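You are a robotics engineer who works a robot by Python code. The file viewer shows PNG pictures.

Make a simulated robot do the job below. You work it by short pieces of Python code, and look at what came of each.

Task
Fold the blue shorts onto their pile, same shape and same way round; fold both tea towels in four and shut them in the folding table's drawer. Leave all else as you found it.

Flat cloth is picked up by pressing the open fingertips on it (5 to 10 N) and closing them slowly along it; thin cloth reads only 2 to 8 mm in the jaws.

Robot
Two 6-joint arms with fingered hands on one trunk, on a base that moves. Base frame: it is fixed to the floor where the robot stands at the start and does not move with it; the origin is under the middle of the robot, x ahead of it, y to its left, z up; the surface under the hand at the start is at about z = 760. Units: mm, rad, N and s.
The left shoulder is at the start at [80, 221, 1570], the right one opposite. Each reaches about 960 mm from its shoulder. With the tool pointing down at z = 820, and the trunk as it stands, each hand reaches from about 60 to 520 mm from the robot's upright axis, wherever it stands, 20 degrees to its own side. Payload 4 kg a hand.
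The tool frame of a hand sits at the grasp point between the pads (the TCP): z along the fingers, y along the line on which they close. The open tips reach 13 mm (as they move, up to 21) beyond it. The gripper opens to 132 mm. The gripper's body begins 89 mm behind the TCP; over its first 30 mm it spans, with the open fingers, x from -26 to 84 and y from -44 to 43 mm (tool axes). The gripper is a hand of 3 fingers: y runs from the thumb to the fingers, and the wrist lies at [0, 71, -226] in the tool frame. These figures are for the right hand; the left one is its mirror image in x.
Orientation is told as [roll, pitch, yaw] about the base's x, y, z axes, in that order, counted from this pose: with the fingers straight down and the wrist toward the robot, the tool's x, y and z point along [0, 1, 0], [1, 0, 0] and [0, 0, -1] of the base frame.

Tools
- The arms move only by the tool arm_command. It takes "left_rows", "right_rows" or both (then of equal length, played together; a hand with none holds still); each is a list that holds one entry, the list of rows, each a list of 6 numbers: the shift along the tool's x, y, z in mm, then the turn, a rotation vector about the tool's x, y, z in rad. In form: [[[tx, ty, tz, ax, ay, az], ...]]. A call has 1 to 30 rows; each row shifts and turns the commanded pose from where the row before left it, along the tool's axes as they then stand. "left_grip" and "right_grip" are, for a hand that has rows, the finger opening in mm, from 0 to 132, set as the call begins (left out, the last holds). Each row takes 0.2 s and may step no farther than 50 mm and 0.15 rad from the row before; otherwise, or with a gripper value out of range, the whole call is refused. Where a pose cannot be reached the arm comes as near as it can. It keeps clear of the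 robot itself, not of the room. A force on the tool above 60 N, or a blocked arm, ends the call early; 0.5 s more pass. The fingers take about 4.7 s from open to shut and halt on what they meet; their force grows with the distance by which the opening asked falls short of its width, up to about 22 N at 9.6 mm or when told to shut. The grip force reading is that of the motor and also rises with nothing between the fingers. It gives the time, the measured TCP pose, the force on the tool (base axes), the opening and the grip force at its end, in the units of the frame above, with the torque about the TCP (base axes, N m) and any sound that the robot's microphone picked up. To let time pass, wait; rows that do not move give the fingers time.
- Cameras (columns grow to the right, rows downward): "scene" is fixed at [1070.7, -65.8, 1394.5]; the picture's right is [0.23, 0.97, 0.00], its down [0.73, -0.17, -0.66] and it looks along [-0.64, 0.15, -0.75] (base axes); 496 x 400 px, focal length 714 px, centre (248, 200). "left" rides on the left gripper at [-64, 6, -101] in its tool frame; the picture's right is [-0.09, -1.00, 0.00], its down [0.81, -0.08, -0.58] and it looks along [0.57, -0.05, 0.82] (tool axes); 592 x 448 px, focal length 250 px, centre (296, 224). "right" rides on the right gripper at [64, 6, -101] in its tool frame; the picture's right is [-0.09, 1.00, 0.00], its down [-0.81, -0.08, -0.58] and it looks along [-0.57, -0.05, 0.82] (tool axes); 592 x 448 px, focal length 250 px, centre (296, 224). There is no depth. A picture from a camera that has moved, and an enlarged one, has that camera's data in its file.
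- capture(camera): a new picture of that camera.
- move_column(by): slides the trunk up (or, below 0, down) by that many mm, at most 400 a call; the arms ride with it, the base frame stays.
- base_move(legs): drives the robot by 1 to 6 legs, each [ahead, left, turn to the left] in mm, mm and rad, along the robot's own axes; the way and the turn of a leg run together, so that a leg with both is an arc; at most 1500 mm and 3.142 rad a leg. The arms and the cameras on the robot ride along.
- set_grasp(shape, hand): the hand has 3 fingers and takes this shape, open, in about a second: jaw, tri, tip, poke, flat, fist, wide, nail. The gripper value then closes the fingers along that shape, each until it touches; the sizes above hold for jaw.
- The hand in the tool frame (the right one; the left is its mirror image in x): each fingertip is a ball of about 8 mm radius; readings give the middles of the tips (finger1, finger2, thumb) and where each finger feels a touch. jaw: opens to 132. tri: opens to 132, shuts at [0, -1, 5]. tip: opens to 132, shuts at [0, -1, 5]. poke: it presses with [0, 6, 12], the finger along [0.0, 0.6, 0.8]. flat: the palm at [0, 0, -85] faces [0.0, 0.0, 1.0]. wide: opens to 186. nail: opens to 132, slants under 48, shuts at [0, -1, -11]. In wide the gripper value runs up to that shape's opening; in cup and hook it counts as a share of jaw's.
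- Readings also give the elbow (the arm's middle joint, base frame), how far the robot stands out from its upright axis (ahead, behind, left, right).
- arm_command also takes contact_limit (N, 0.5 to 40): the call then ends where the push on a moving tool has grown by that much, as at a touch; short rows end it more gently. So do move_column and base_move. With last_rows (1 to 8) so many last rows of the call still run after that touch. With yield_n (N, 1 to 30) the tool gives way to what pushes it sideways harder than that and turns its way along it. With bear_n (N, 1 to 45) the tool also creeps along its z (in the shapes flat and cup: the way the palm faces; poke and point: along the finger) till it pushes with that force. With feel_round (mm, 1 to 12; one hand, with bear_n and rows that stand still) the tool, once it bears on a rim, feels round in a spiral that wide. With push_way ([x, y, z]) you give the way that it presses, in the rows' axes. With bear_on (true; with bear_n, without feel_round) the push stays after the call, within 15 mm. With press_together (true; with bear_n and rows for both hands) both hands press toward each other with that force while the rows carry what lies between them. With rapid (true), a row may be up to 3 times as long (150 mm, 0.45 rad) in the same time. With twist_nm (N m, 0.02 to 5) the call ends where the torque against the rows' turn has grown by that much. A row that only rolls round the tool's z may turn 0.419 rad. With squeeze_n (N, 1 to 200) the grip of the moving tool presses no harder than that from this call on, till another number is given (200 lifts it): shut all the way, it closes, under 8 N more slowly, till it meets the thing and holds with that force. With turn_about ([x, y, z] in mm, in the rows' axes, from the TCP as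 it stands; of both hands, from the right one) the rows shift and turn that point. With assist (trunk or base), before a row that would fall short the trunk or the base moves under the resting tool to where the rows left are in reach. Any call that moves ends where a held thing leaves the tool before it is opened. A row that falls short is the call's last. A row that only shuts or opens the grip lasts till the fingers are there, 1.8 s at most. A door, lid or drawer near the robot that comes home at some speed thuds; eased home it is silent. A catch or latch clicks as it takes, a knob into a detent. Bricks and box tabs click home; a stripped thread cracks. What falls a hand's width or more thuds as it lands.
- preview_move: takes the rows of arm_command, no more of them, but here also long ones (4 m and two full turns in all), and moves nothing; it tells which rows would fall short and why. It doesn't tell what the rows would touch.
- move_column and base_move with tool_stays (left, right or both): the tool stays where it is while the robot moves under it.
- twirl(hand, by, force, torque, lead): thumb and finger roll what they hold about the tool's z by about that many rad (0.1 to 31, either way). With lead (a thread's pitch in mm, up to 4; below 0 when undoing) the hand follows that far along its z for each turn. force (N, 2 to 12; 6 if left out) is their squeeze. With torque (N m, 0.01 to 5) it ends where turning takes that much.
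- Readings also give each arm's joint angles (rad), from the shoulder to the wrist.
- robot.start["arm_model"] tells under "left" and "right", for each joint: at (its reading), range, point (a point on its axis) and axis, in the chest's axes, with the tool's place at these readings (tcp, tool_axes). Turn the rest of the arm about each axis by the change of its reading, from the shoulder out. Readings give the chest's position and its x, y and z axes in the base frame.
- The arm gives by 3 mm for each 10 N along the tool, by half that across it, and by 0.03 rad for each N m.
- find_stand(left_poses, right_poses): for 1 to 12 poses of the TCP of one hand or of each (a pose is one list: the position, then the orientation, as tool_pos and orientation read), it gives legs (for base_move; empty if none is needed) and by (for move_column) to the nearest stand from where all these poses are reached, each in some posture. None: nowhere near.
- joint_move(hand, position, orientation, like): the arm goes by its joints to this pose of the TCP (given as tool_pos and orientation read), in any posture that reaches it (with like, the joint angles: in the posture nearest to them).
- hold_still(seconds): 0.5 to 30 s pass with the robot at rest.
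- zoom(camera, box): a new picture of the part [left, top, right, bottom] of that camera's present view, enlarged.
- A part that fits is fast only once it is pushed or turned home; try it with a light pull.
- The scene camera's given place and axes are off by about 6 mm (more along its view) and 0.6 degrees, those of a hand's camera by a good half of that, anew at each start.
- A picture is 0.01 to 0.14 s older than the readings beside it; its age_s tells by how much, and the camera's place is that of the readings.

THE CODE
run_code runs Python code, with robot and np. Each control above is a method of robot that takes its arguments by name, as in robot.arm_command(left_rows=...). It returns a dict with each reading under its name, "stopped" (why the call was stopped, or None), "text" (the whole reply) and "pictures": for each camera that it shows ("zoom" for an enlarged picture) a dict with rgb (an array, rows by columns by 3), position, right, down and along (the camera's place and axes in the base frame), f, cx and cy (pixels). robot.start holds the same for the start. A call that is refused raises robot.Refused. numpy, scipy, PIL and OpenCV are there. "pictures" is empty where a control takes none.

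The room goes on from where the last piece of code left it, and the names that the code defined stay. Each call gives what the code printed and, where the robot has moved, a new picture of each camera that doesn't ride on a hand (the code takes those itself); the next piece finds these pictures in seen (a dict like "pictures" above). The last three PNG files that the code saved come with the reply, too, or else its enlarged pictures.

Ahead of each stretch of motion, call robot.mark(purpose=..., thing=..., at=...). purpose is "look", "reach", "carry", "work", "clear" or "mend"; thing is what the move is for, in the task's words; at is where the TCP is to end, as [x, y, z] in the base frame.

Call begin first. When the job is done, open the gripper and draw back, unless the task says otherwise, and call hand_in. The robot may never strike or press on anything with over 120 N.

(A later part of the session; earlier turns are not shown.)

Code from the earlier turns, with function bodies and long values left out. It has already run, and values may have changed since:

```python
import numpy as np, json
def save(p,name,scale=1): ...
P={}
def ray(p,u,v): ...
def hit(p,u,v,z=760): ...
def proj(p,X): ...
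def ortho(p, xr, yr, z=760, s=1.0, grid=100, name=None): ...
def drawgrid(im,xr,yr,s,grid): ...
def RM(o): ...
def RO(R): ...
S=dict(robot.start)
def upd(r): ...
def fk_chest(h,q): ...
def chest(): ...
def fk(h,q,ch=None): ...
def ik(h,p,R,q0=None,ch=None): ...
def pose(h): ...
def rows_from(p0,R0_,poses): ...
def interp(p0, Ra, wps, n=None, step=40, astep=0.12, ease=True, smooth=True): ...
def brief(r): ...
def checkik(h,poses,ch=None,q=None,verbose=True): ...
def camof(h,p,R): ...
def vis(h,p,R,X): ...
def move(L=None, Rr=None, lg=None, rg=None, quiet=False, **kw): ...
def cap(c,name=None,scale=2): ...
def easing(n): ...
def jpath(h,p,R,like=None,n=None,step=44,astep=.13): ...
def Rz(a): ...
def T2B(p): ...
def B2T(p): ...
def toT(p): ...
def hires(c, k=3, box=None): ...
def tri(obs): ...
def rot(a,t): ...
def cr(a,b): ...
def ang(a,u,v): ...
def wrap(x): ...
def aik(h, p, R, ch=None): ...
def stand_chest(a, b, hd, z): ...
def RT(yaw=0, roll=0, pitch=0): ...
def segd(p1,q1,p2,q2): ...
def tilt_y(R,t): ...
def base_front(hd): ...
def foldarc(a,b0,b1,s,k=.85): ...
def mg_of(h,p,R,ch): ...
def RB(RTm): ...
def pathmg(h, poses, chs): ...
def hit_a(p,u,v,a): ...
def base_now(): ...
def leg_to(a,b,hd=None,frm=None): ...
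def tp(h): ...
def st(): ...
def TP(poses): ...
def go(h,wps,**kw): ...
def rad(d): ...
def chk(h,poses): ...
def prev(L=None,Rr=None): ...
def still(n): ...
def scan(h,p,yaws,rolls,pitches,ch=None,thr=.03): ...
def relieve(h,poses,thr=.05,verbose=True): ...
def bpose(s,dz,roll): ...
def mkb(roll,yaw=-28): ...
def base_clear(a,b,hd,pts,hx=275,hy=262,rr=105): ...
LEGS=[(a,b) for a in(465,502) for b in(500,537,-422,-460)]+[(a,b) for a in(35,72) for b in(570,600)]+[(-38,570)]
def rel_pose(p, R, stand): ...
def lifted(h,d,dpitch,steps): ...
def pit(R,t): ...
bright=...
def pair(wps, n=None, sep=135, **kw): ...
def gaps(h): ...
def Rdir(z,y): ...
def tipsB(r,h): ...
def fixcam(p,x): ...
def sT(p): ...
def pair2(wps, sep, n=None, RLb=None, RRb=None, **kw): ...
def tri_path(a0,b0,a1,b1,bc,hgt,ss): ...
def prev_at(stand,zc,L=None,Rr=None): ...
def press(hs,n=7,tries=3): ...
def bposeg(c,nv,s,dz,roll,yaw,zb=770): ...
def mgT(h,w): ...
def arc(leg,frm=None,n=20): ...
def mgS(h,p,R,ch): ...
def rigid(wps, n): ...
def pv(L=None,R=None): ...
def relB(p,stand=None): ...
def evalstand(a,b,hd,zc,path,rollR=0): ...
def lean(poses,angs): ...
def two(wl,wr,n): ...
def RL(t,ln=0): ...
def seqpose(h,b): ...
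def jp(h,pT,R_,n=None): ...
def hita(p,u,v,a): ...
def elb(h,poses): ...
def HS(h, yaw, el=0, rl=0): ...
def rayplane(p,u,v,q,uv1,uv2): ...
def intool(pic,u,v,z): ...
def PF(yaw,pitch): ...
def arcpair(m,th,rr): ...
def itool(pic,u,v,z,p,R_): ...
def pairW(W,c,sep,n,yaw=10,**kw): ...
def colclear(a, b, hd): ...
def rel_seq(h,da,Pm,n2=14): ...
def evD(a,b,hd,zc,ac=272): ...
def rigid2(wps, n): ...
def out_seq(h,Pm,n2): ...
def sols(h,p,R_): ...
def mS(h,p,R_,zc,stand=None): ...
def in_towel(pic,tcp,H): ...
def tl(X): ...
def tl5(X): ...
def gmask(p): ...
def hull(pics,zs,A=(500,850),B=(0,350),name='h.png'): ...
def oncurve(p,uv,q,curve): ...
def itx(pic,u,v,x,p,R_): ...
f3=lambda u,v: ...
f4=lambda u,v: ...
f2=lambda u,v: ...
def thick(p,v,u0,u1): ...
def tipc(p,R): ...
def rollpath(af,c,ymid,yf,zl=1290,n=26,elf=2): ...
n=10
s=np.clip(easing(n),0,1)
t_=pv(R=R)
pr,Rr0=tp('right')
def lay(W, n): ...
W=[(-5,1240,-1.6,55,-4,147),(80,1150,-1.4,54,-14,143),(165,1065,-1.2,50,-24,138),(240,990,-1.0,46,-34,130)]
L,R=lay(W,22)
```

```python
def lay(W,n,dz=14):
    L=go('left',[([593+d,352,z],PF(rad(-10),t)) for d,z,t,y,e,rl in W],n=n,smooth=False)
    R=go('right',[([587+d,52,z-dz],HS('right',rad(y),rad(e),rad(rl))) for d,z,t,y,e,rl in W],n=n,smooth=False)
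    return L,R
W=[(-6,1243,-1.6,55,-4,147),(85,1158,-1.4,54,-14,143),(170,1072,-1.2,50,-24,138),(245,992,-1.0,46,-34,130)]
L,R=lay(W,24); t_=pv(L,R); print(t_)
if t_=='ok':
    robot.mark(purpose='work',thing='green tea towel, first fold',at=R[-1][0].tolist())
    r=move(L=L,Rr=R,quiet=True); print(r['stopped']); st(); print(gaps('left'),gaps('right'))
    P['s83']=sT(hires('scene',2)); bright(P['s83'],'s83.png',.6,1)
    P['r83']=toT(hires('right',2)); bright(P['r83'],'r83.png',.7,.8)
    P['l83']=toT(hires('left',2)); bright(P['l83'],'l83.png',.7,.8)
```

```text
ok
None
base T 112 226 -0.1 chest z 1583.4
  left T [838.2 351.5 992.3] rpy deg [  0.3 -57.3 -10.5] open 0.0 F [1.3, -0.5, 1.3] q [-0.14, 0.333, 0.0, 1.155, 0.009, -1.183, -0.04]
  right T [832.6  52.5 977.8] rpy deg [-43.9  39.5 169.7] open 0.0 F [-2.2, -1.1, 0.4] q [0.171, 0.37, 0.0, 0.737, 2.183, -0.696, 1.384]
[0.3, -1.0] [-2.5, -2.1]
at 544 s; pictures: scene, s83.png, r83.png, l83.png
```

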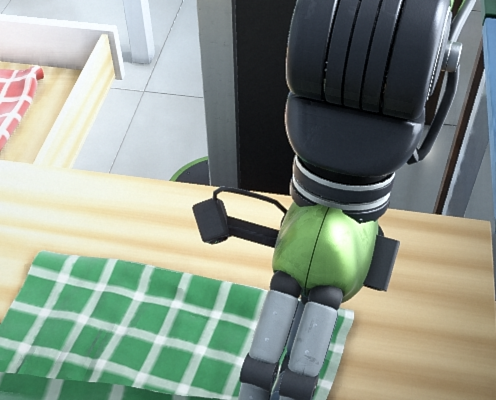

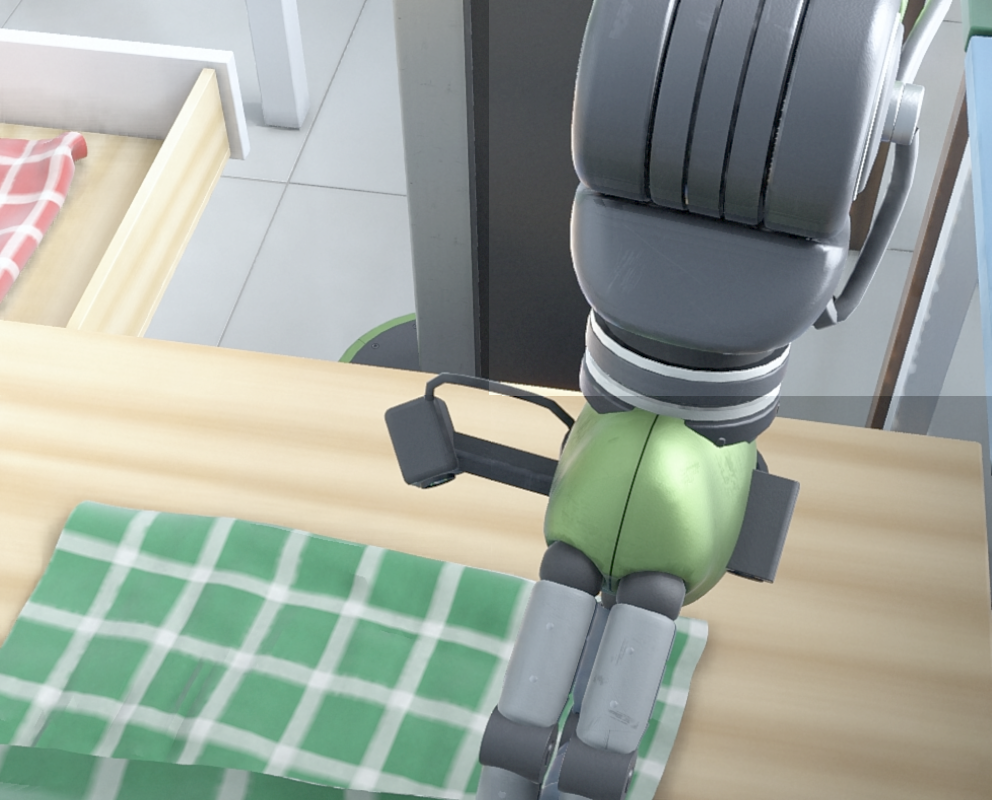

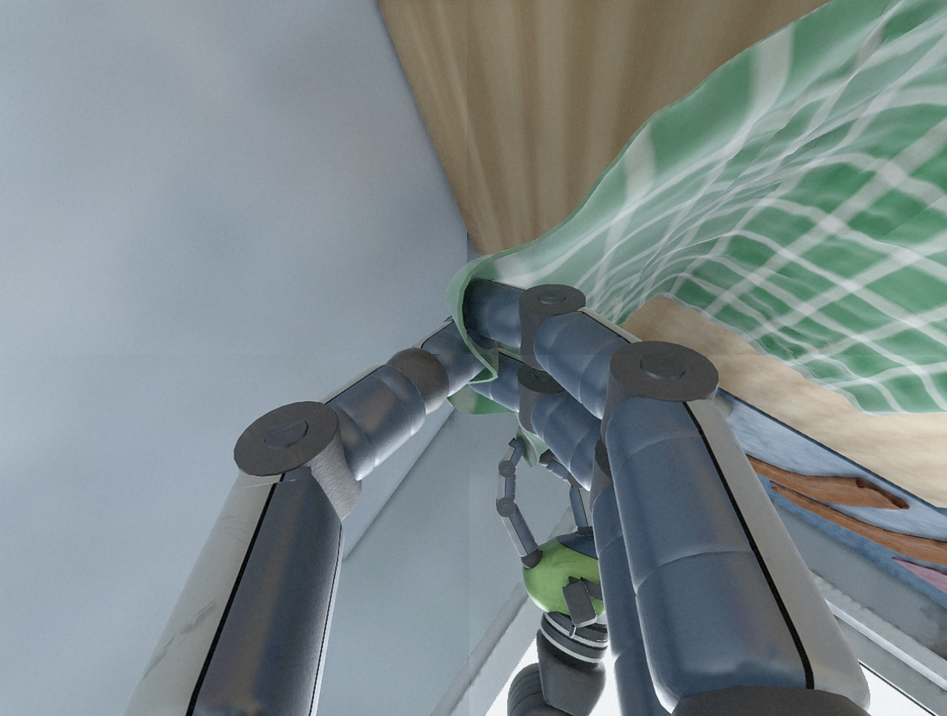

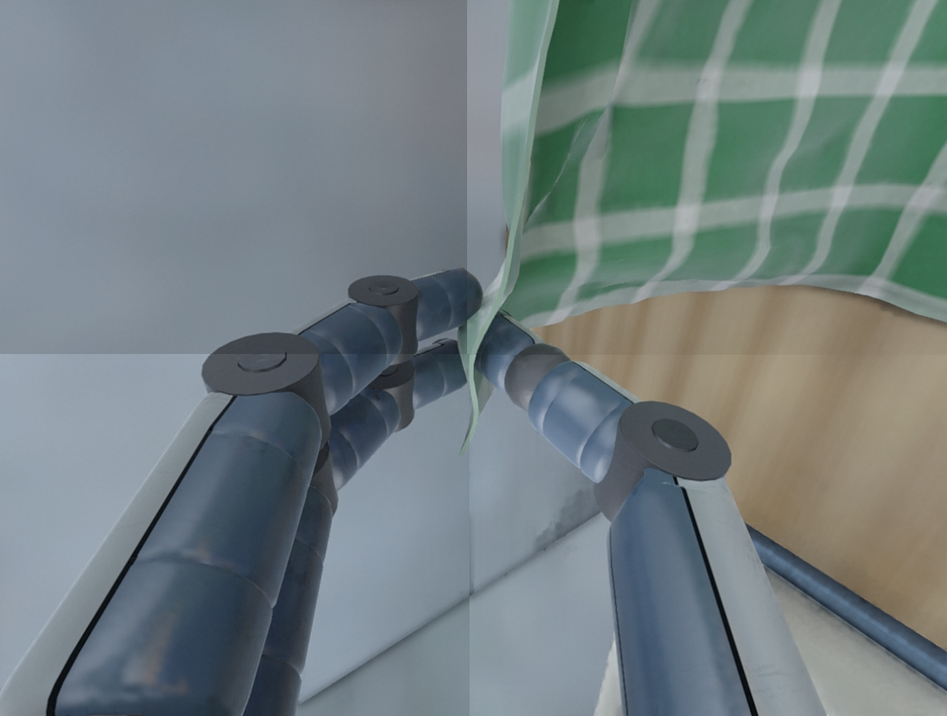

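```python
for uv in[(80,503),(230,518),(380,547),(530,580),(708,622),(0,645),(660,790)]: print(uv,hit(P['s83'],*uv,762).round())
pl,Rl=tp('left'); pr,Rr0=tp('right')
# where the held corners sit in the tool frames
print('B tool',itx(P['l83'],462/.8,455/.8,25,pl,Rl).round(), [ (lambda o,d:(o+d*(0-o[1])/d[1]).round())(Rl.T@(np.array(P['l83']['position'])-pl),Rl.T@ray(P['l83'],462/.8,455/.8))])
print('B from right cam',[hita(P['r83'],519/.8,428/.8,a).round() for a in (820,830,840)] if 'hita' in globals() else '')
for zc in(1500,):
  for (a,z,el,rl) in[(833,978,-34,130),(760,930,-36,115),(690,865,-38,100),(630,795,-40,90),(630,795,-30,90),(630,790,-35,110),(590,795,-35,90)]:
    print(a,z,el,rl,[mS('right',(a,55,z),HS('right',rad(y),rad(el),rad(rl)),zc) for y in(35,45,55,65)],[mS('left',(a,352,z),PF(rad(-10),t),zc) for t in(-1.0,-.85)])
```

```text
(80, 503) [567.  48. 762.]
(230, 518) [562. 135. 762.]
(380, 547) [567. 222. 762.]
(530, 580) [575. 307. 762.]
(708, 622) [585. 403. 762.]
(0, 645) [662.  41. 762.]
(660, 790) [684. 388. 762.]
B tool [ 25.   2. -24.] [array([58., -0.,  5.])]
B from right cam [array([820., 139., 989.]), array([830., 203., 987.]), array([840., 267., 984.])]
833 978 -34 130 [0.95, 1.03, 0.9, 0.7] [0.62, 0.45]
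760 930 -36 115 [0.83, 0.99, 0.94, 0.76] [0.69, 0.5]
690 865 -38 100 [0.82, 0.95, 0.77, 0.59] [0.85, 0.65]
630 795 -40 90 [0.81, 0.7, 0.53, -9] [1.01, 0.85]
630 795 -30 90 [0.49, 0.23, -9, -9] [1.01, 0.85]
630 790 -35 110 [0.51, 0.61, 0.43, -9] [1.02, 0.87]
590 795 -35 90 [0.79, 0.63, 0.48, 0.2] [0.91, 0.86]
at 544 s; pictures: none, as the robot has not moved
```

```python
robot.mark(purpose='work',thing='green tea towel, first fold',at=T2B(np.array([608,62,795.])).tolist())
r=upd(robot.move_column(by=-83,tool_stays='both')); print(r['stopped'])
L=go('left',[([770,356,955],PF(rad(-10),-.97)),([690,361,885],PF(rad(-10),-.9)),([612,365,796],PF(rad(-10),-.85))],n=18)
R=go('right',[([766,55,945],HS('right',rad(46),rad(-38),rad(118))),([688,59,880],HS('right',rad(46),rad(-43),rad(104))),([612,62,797],HS('right',rad(45),rad(-47),rad(92)))],n=18)
chk('left',L); chk('right',R); t_=pv(L,R); print(t_)
if t_=='ok':
    r=move(L=L,Rr=R,quiet=True); print(r['stopped']); st(); print(gaps('left'),gaps('right'))
    P['s84']=sT(hires('scene',3)); bright(P['s84'],'s84.png',.6,.8)
    P['r84']=toT(hires('right',2)); bright(P['r84'],'r84.png',.7,.8)
    P['l84']=toT(hires('left',2)); bright(P['l84'],'l84.png',.7,.8)
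```

```text
None
left 18 rows, min margin 0.57 max joint step 0.04
right 18 rows, min margin 0.92 max joint step 0.06
ok
None
base T 112 226 -0.1 chest z 1500.7
  left T [611.9 364.9 796.6] rpy deg [  0.2 -48.6 -10.1] open 0.0 F [1.5, -1.5, 1.3] q [-0.206, -0.15, 0.0, 1.461, -0.009, -1.159, 0.037]
  right T [612.6  61.7 796.9] rpy deg [  -1.9   42.8 -137.7] open 0.0 F [-1.3, 0.2, -0.6] q [0.312, -0.072, 0.0, 1.1, 1.726, -1.086, 1.044]
[0.3, -1.0] [-1.8, -1.7]
at 550 s; pictures: scene, s84.png, r84.png, l84.png
```

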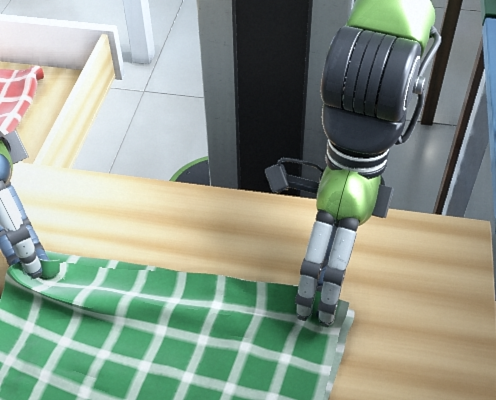

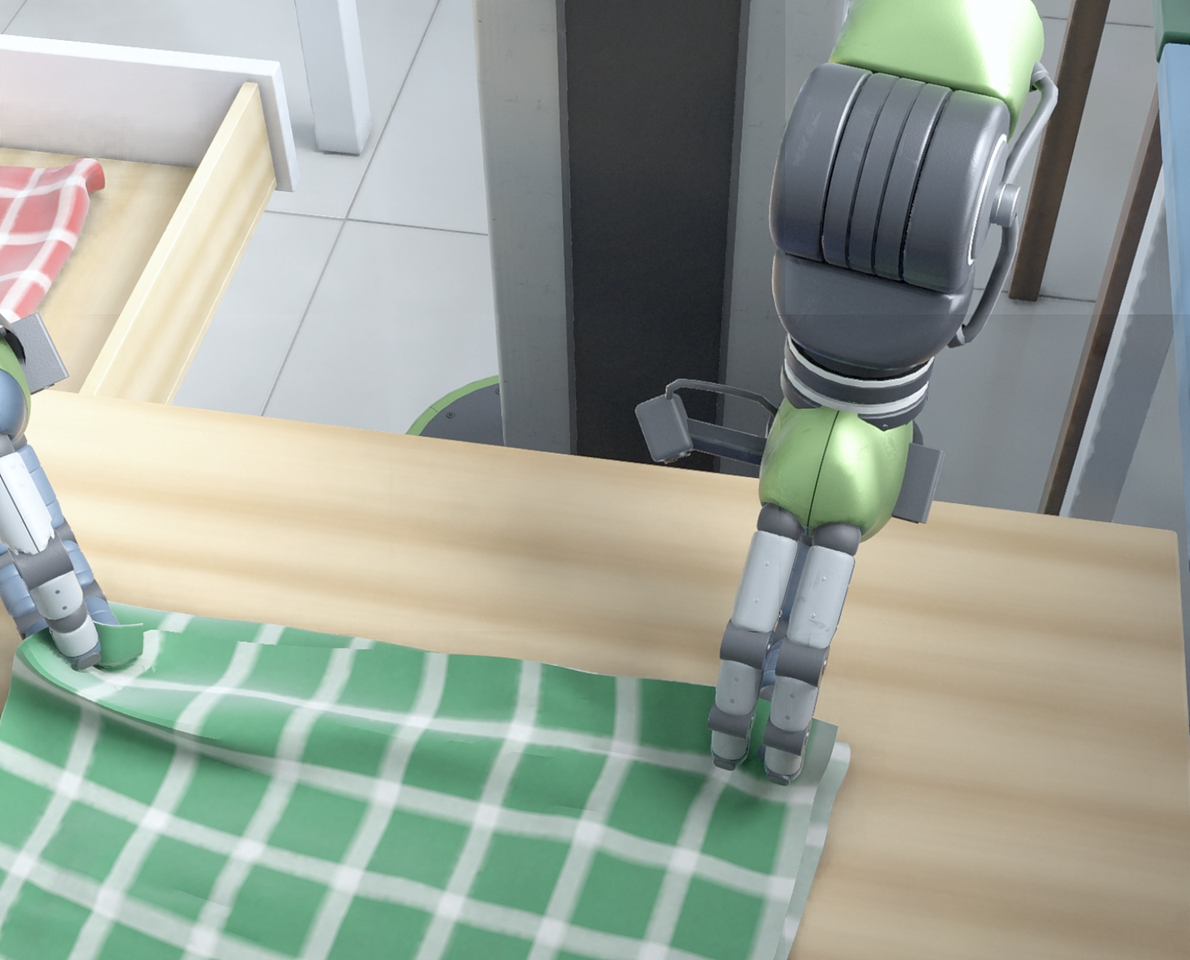

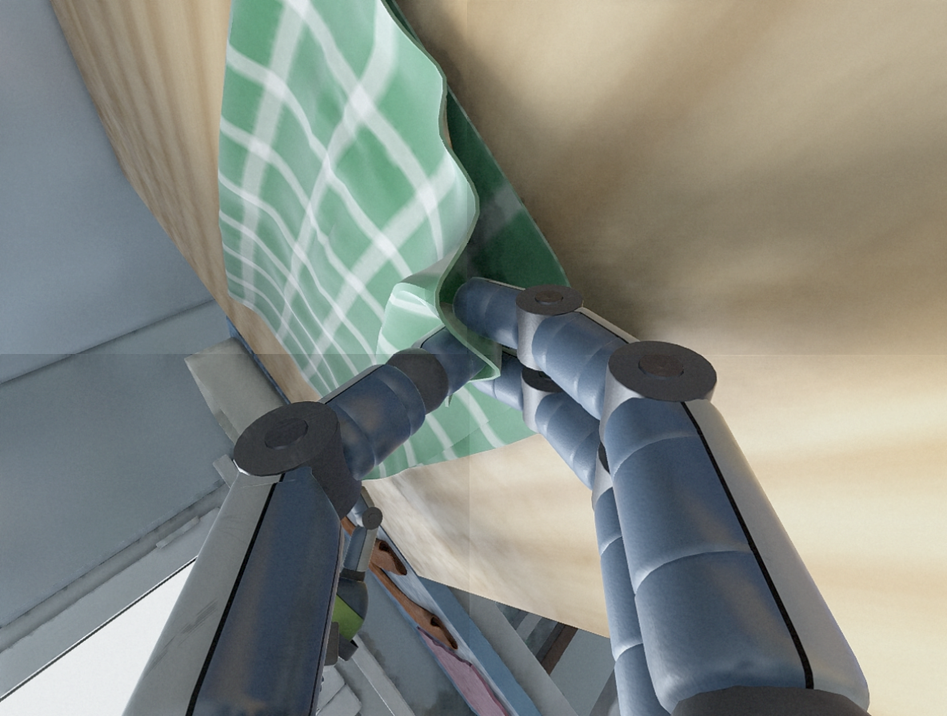

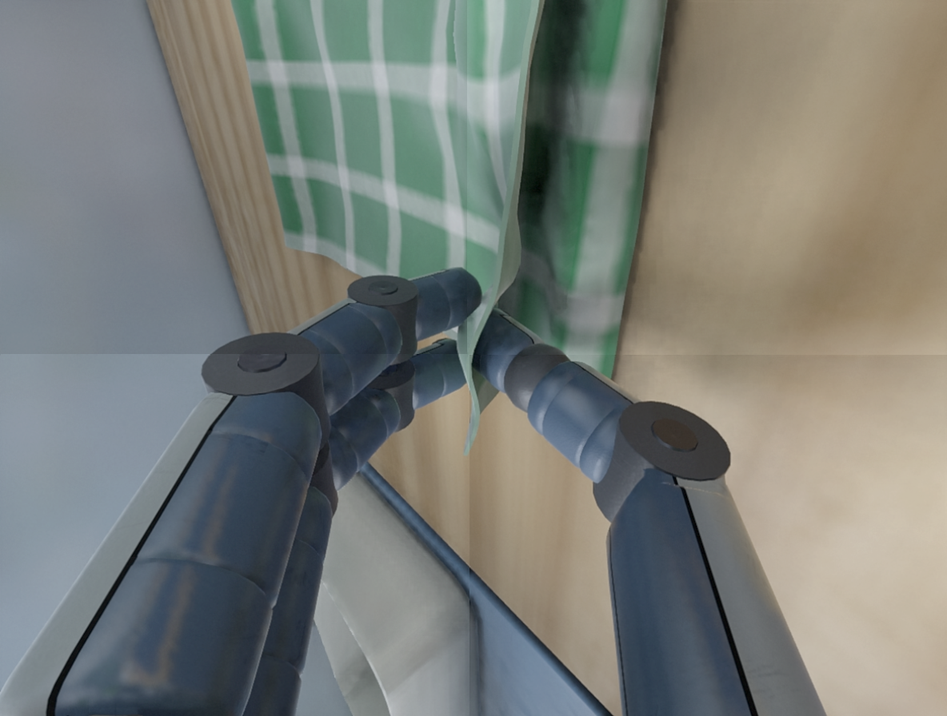

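```python
for uv in[(160,632),(370,648),(530,660),(700,685),(836,725)]: print(uv,[hit(P['s84'],*uv,z).round().tolist() for z in(780,790,800,810)])
for uv in[(115,603),(250,622),(850,745)]: print('low',hit(P['s84'],*uv,762).round())
# top edge by scene ray x left-camera edge plane
for uv in[(530,660),(620,676),(700,685)]:
    print(rayplane(P['s84'],*uv,P['l84'],(543/.8,0),(520/.8,240/.8)).round())
print(tri([(P['s84'],836/.8*.8,725),(P['l84'],467/.8,455/.8)]))
print([hit(P['l84'],u/.8,v/.8,765).round() for u,v in[(232,0),(285,247)]],[hit(P['r84'],u/.8,v/.8,765).round() for u,v in[(232,0),(220,200),(230,295)]])
```

```text
(160, 632) [[520.0, 51.0, 780.0], [528.0, 56.0, 790.0], [536.0, 61.0, 800.0], [544.0, 66.0, 810.0]]
(370, 648) [[514.0, 133.0, 780.0], [522.0, 136.0, 790.0], [530.0, 140.0, 800.0], [538.0, 144.0, 810.0]]
(530, 660) [[510.0, 194.0, 780.0], [518.0, 197.0, 790.0], [526.0, 200.0, 800.0], [534.0, 203.0, 810.0]]
(700, 685) [[511.0, 260.0, 780.0], [519.0, 262.0, 790.0], [527.0, 264.0, 800.0], [535.0, 265.0, 810.0]]
(836, 725) [[521.0, 313.0, 780.0], [529.0, 314.0, 790.0], [537.0, 315.0, 800.0], [545.0, 316.0, 810.0]]
low [495.  18. 762.]
low [495.  75. 762.]
low [515. 318. 762.]
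[551. 209. 832.]
[554. 242. 833.]
[555. 270. 835.]
(array([559.92261212, 329.32535987, 844.82080899]), [14.3, 14.3])
[array([869., 228., 765.]), array([882., 381., 765.])] [array([798.,  98., 765.]), array([839., 273., 765.]), array([852., 453., 765.])]
at 550 s; pictures: none, as the robot has not moved
```

```python
k=lambda uv:(uv[0]/.8,uv[1]/.8)
for uv in[(160,632),(370,648),(530,660),(700,685),(836,725)]: print(uv,[hit(P['s84'],*k(uv),z).round().tolist() for z in(780,790,800,810)])
for uv in[(115,603),(250,622),(850,745)]: print('low',hit(P['s84'],*k(uv),762).round())
for uv in[(530,660),(620,676),(700,685)]:
    print(rayplane(P['s84'],*k(uv),P['l84'],k((543,0)),k((520,240))).round())
print(tri([(P['s84'],*k((836,725))),(P['l84'],*k((467,455)))]))
print([hit(P['l84'],*k(uv),762).round() for uv in[(667,0),(640,230),(612,378)]])
```

```text
(160, 632) [[589.0, 92.0, 780.0], [596.0, 96.0, 790.0], [603.0, 101.0, 800.0], [610.0, 105.0, 810.0]]
(370, 648) [[582.0, 187.0, 780.0], [589.0, 190.0, 790.0], [596.0, 193.0, 800.0], [602.0, 196.0, 810.0]]
(530, 660) [[576.0, 259.0, 780.0], [583.0, 261.0, 790.0], [590.0, 263.0, 800.0], [597.0, 265.0, 810.0]]
(700, 685) [[576.0, 335.0, 780.0], [583.0, 336.0, 790.0], [590.0, 336.0, 800.0], [597.0, 337.0, 810.0]]
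(836, 725) [[587.0, 395.0, 780.0], [594.0, 395.0, 790.0], [601.0, 395.0, 800.0], [607.0, 394.0, 810.0]]
low [565.  57. 762.]
low [565. 123. 762.]
low [584. 403. 762.]
[588. 262. 797.]
[590. 302. 798.]
[591. 336. 801.]
(array([604.13792259, 396.00211517, 807.80858356]), [2.2, 2.2])
[array([585., 286., 762.]), array([582., 334., 762.]), array([584., 381., 762.])]
at 550 s; pictures: none, as the robot has not moved
```

```python
a0,b0,h0=base_now()
st2=(255,185,rad(-30))
for nm,stn in[('now',(a0,b0,h0)),('st2',st2),('st3',(270,185,rad(-30))),('st4',(265,200,rad(-35)))]:
    print(nm,'clear',round(colclear(*stn)),base_clear(*stn,LEGS))
    print('  pinch L',[mS('left',(a,210,776),PF(rad(-90),0),1500,stn) for a in(780,800,815)],'R',[mS('right',(a,223,776),PF(rad(-90),0),1500,stn) for a in(590,600)])
    print('  pre L',[mS('left',(770,250,860),PF(rad(y),t),1500,stn) for y,t in[(-60,-.4),(-75,-.3),(-90,-.2),(-90,0)]],'R',[mS('right',(590,190,860),RT(rad(y),t),1500,stn) for y,t in[(-110,.4),(-100,.2),(-90,0)]])
```

```text
now clear 111 81.68109319248504
  pinch L [-9, -9, -9] R [0.89, 0.88]
  pre L [0.23, -9, -9, -9] R [0.81, 0.73, 0.63]
st2 clear 117 94.91520280616842
  pinch L [0.34, 0.36, 0.39] R [0.86, 0.87]
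  pre L [0.21, 0.21, 0.26, 0.16] R [0.94, 0.84, 0.71]
st3 clear 117 103.85248084169555
  pinch L [0.32, 0.35, 0.36] R [0.84, 0.85]
  pre L [0.21, 0.21, 0.25, 0.15] R [0.94, 0.85, 0.72]
st4 clear 142 98.42104574268069
  pinch L [0.31, 0.34, 0.36] R [0.82, 0.83]
  pre L [0.21, 0.21, 0.25, 0.15] R [0.89, 0.8, 0.68]
at 550 s; pictures: none, as the robot has not moved
```

```python
pl,Rl=tp('left'); pr,Rr0=tp('right')
ql=pl+[-6,1,-4]; qr=pr+[-21,-1,-3]
L=go('left',[(ql,Rl)],n=4); R=go('right',[(qr,Rr0)],n=4); print(pv(L,R))
robot.mark(purpose='work',thing='green tea towel, first fold',at=R[-1][0].tolist())
r=move(L=L,Rr=R,quiet=True)
L=TP([(ql,Rl)]*4+interp(ql,Rl,[(ql+[-42,0,2],Rl),(ql+[-55,0,35],Rl)],n=7))
R=TP([(qr,Rr0)]*4+interp(qr,Rr0,[(qr+[-22,-38,2],Rr0),(qr+[-28,-50,35],Rr0)],n=7)); print(pv(L,R))
robot.mark(purpose='clear',thing='green tea towel',at=R[-1][0].tolist())
r=move(L=L,Rr=R,lg=28,rg=25,quiet=True); print(r['stopped']); st()
P['s85']=sT(hires('scene',3)); bright(P['s85'],'s85.png',.6,.8)
P['r85']=toT(hires('right',2)); bright(P['r85'],'r85.png',.7,.8)
P['l85']=toT(hires('left',2)); bright(P['l85'],'l85.png',.7,.8)
```

```text
ok
ok
None
base T 112 226 -0.1 chest z 1500.7
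  left T [549.9 366.6 827.6] rpy deg [  0.3 -48.5 -10.2] open 30.4 F [1.6, -0.3, 0.4] q [-0.251, -0.332, 0.0, 1.707, -0.016, -1.229, 0.084]
  right T [563.1  10.5 829.3] rpy deg [  -1.8   42.8 -137.6] open 24.7 F [-1.6, -0.8, -0.4] q [0.559, -0.187, 0.0, 1.325, 1.559, -1.293, 1.178]
at 555 s; pictures: scene, s85.png, r85.png, l85.png
```

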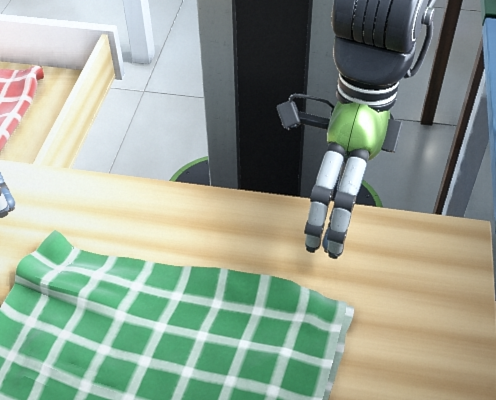

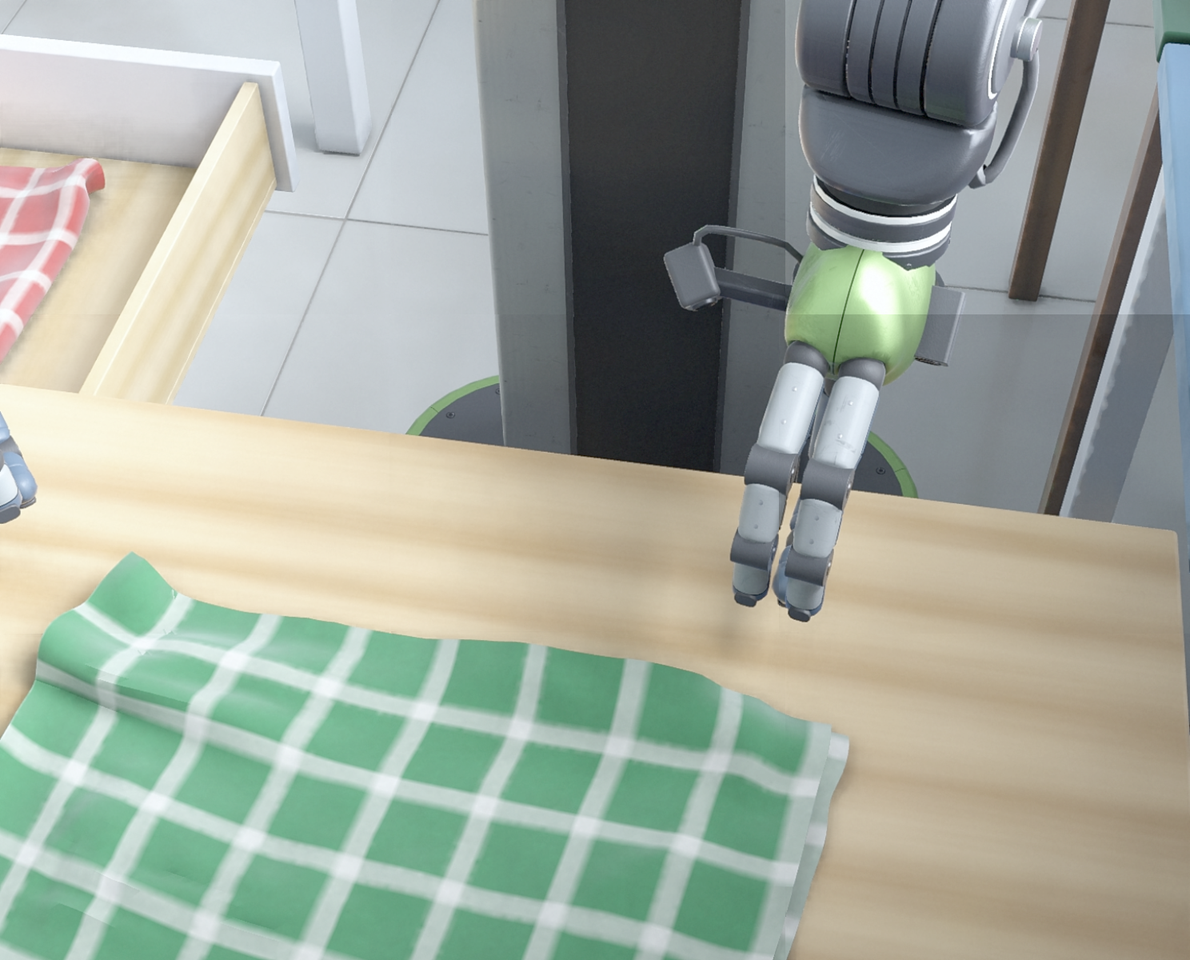

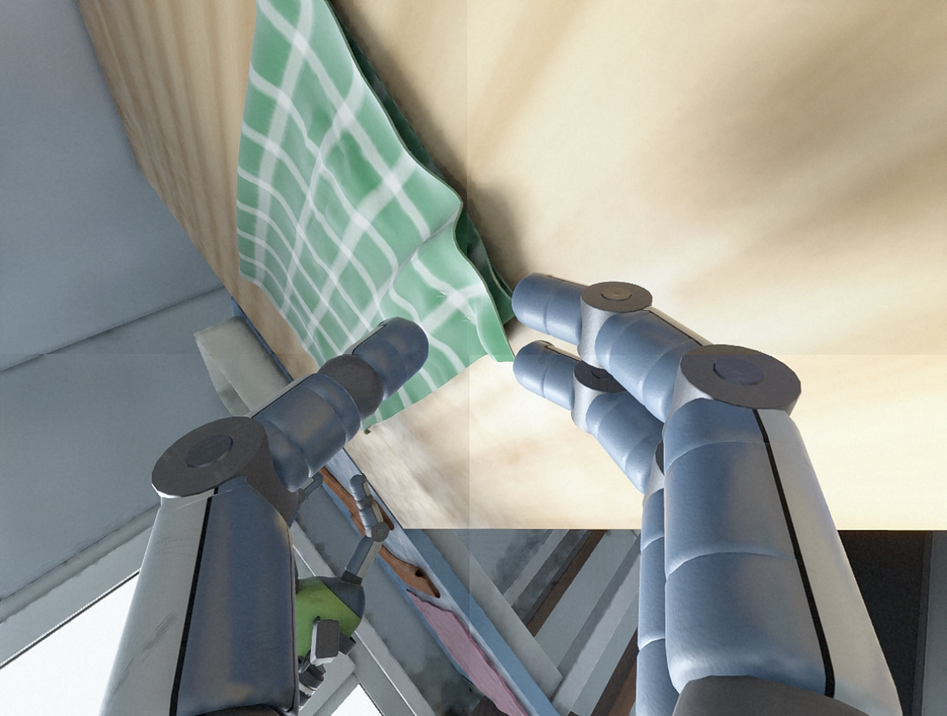

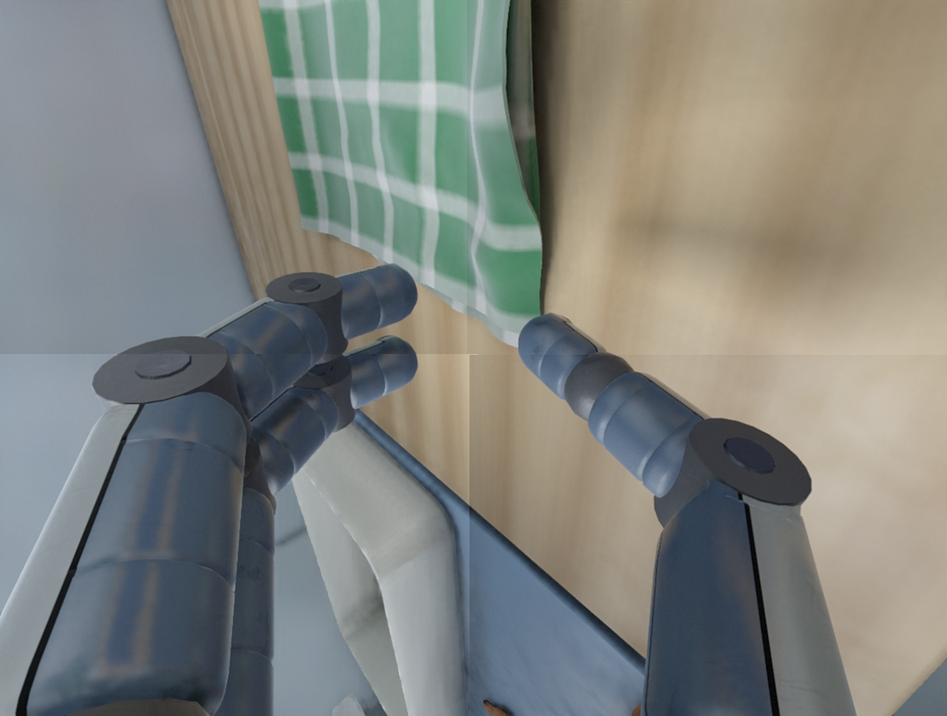

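```python
st()
PL=(np.array([745,275,865.]),PF(rad(-60),-.42)); PR=(np.array([590,160,865.]),RT(rad(-103),.25))
L=go('left',[((640,335,862),PF(rad(-35),-.65)),PL],n=12); R=go('right',[PR],n=12)
chk('left',L); chk('right',R); t_=pv(L,R); print(t_)
if t_=='ok':
    robot.mark(purpose='reach',thing='green tea towel, centre line',at=L[-1][0].tolist())
    r=move(L=L,Rr=R,lg=48,rg=48,quiet=True); print(r['stopped']); st()
    P['s86']=sT(hires('scene',2))
    P['r86']=toT(hires('right',2)); bright(P['r86'],'r86.png',.7,.8)
    P['l86']=toT(hires('left',2)); bright(P['l86'],'l86.png',.7,.8)
    ortho(P['s85'],(500,900),(0,450),765,2,50,'o.png')
```

```text
base T 112 226 -0.1 chest z 1500.7
  left T [549.9 366.6 827.6] rpy deg [  0.3 -48.5 -10.2] open 30.4 F [1.6, -0.3, 0.4] q [-0.251, -0.332, 0.0, 1.707, -0.016, -1.229, 0.084]
  right T [563.1  10.5 829.3] rpy deg [  -1.8   42.8 -137.6] open 24.7 F [-1.6, -0.8, -0.4] q [0.559, -0.187, 0.0, 1.325, 1.559, -1.293, 1.178]
left 12 rows, min margin 0.36 max joint step 0.16
right 12 rows, min margin 0.69 max joint step 0.06
ok
None
base T 112 226 -0.1 chest z 1500.7
  left T [745.4 274.2 865.3] rpy deg [  0.  -24.1 -60. ] open 48.3 F [0.6, -1.2, 0.5] q [-0.271, 0.538, 0.0, 0.859, -0.192, -1.595, -0.761]
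  right T [590.4 159.7 865.7] rpy deg [  -3.2   14.1 -103.5] open 47.4 F [-0.8, 0.6, -0.5] q [-0.082, 0.003, 0.0, 1.51, 0.941, -1.321, 1.745]
at 557 s; pictures: scene, r86.png, l86.png, o.png
```

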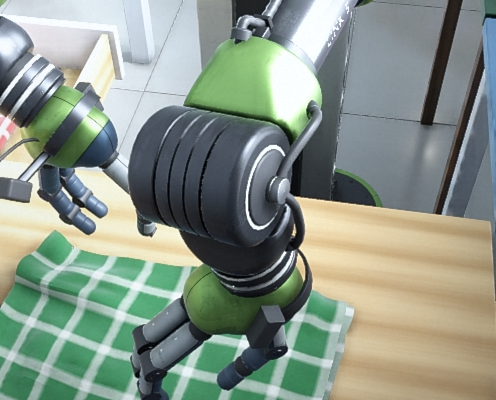

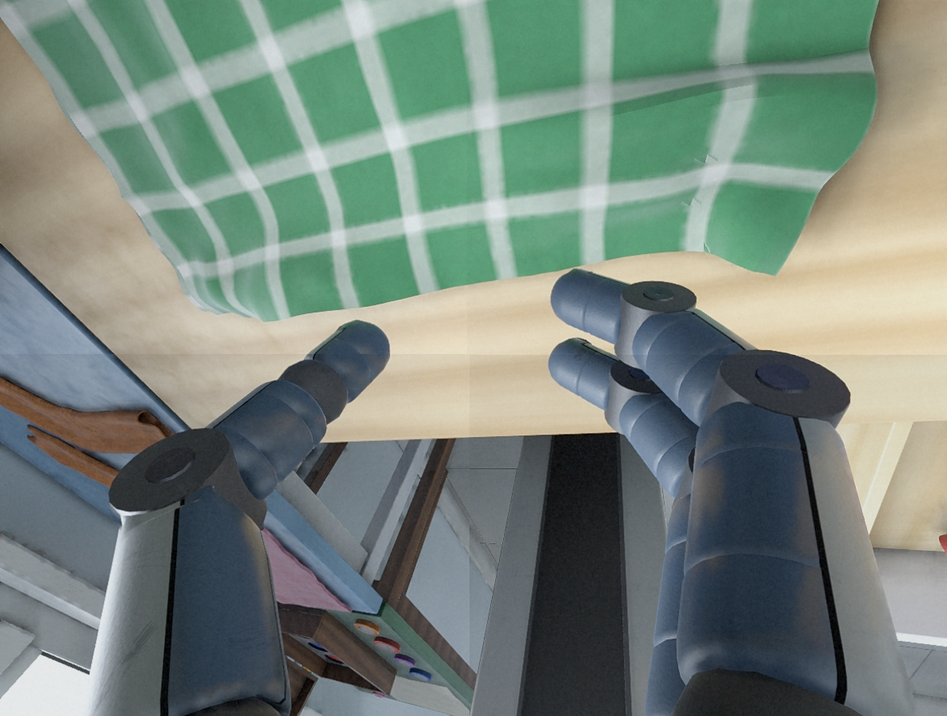

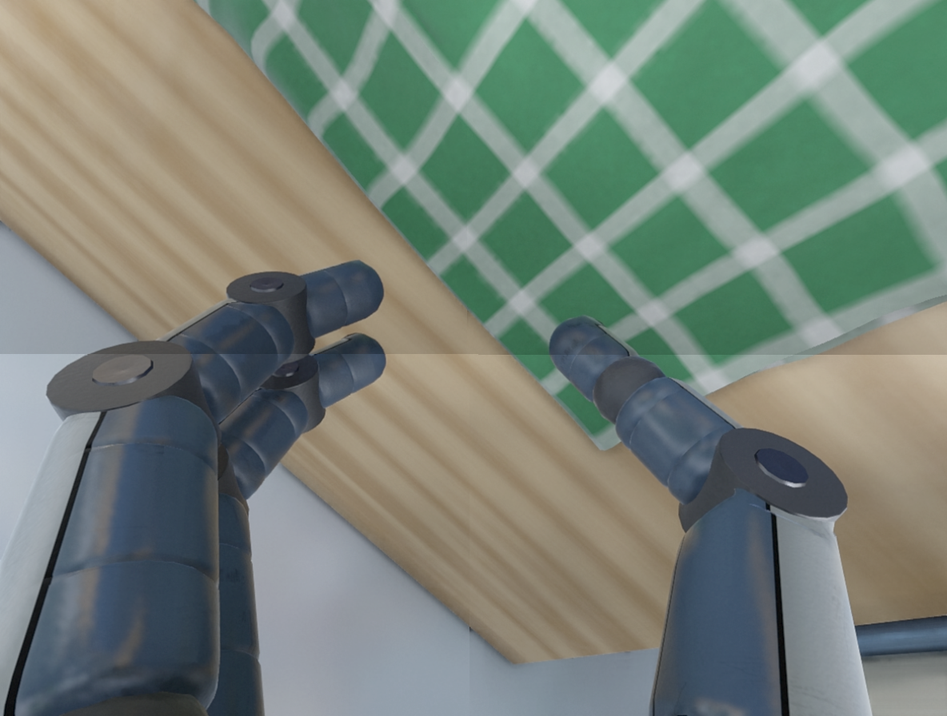

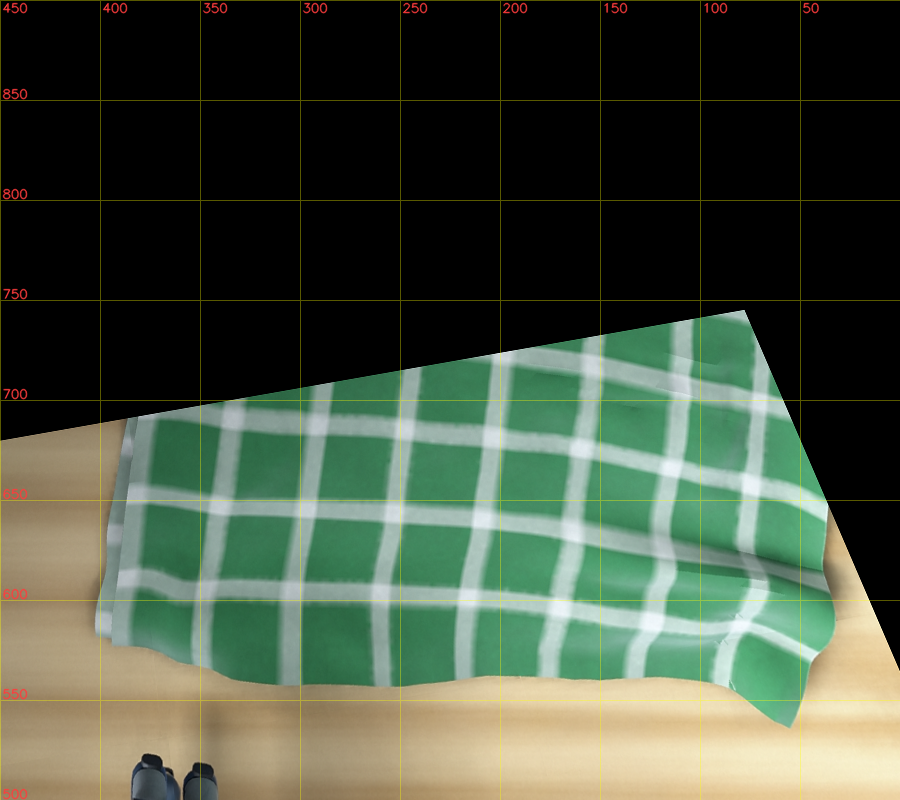

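```python
ortho(P['l86'],(500,900),(0,450),768,2,50,'o1.png')
ortho(P['r86'],(500,900),(0,450),768,2,50,'o2.png')
```

```text
at 557 s; pictures: o1.png, o2.png
```

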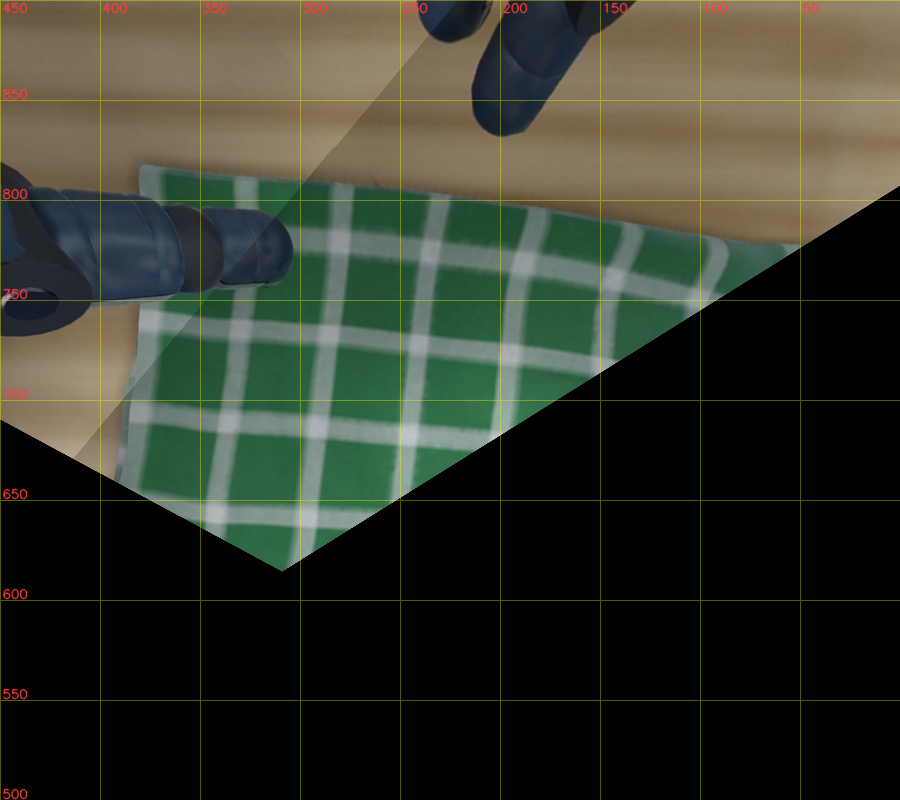

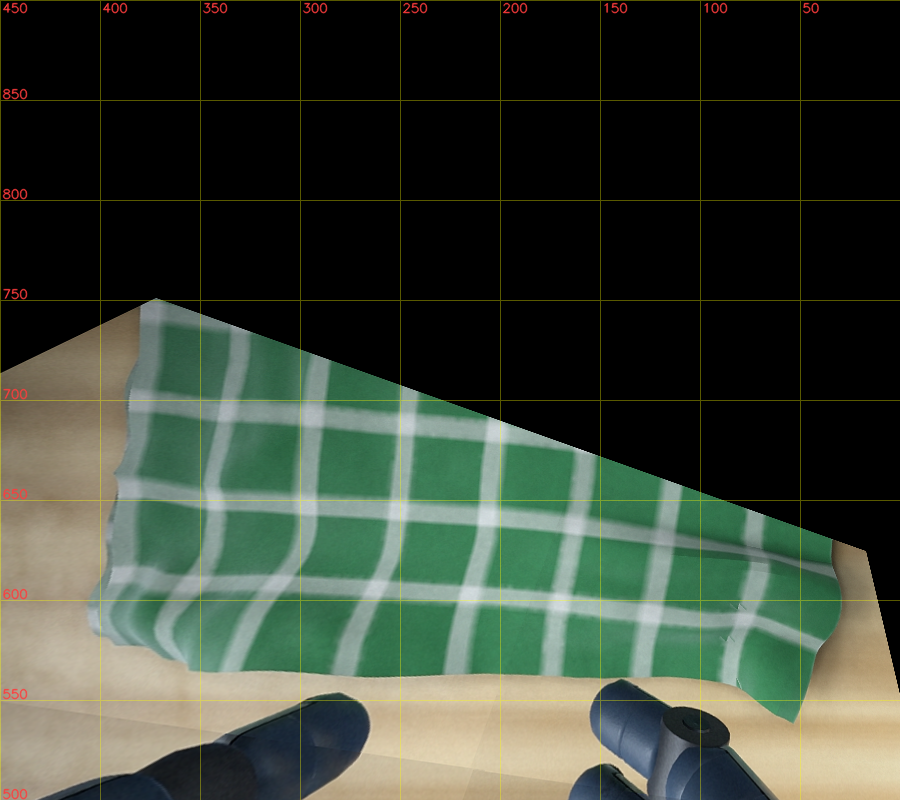

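```python
leg=leg_to(255,185,rad(-30)); A=arc(leg,n=8); pl,Rl=tp('left'); pr,Rr0=tp('right')
print([ (mS('left',pl,Rl,1500,s_),mS('right',pr,Rr0,1500,s_),round(base_clear(*s_,LEGS)),round(colclear(*s_))) for s_ in A])
print([mS('left',(762,196,z),PF(rad(-96),0),1500,A[-1]) for z in(800,776)],[mS('right',(597,215,z),PF(rad(-96),0),1500,A[-1]) for z in(800,776)])
robot.mark(purpose='reach',thing='green tea towel, centre line',at=T2B(np.array([762,196,776.])).tolist())
r=upd(robot.base_move(legs=[leg],tool_stays='both')); print(r['stopped']); st()
```

```text
[(0.43, 0.69, 82, 111), (0.34, 0.7, 72, 114), (0.29, 0.71, 67, 117), (0.25, 0.73, 58, 119), (0.23, 0.74, 55, 120), (0.21, 0.76, 54, 120), (0.21, 0.77, 61, 120), (0.22, 0.79, 75, 119), (0.24, 0.8, 95, 117)]
[0.29, 0.35] [0.87, 0.87]
None
base T 254 185 -30.8 chest z 1500.7
  left T [744.3 268.7 865.8] rpy deg [ -0.1 -24.2 -60.7] open 48.3 F [0.4, -1.6, 0.8] q [0.394, -0.225, 0.0, 1.833, -0.222, -1.773, -0.948]
  right T [588.1 156.  865.7] rpy deg [  -3.2   13.9 -104. ] open 47.4 F [0.1, 0.7, -1.1] q [-0.752, -0.028, 0.0, 1.543, 0.916, -1.21, 1.84]
at 562 s; pictures: scene
```

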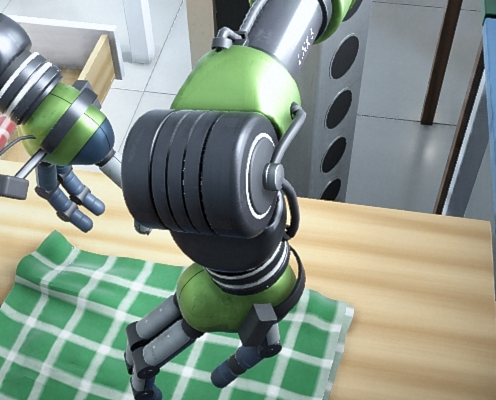

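```python
Rp=PF(rad(-96.5),0)
GL=np.array([769,195,783.]); GR=np.array([591,215.5,783.])
L=go('left',[(GL+[0,4,35],PF(rad(-92),-.04)),(GL,Rp)],n=11); R=go('right',[(GR+[0,-6,35],RT(rad(-97),.03)),(GR,Rp)],n=11)
chk('left',L); chk('right',R); t_=pv(L,R); print(t_)
if t_=='ok':
    robot.mark(purpose='reach',thing='green tea towel, centre line',at=L[-1][0].tolist())
    r=move(L=L,Rr=R,quiet=True); print(r['stopped']); st()
    P['r87']=toT(hires('right',2)); bright(P['r87'],'r87.png',.7,.8)
    P['l87']=toT(hires('left',2)); bright(P['l87'],'l87.png',.7,.8)
    F0={h:S[h+'_contact_force'][2] for h in['left','right']}
```

```text
left 11 rows, min margin 0.18 max joint step 0.09
right 11 rows, min margin 0.8 max joint step 0.06
ok
None
base T 254 185 -30.8 chest z 1500.7
  left T [768.6 194.9 782.8] rpy deg [  0.    0.  -96.5] open 48.3 F [0.5, 0.2, 1.2] q [-0.042, 0.066, 0.0, 1.26, -0.616, -1.663, -1.058]
  right T [591.5 214.8 782.3] rpy deg [  0.1   0.  -96.7] open 47.4 F [0.6, 0.7, 0.4] q [-1.009, 0.157, 0.0, 1.143, 0.693, -0.988, 1.859]
at 566 s; pictures: scene, r87.png, l87.png
```

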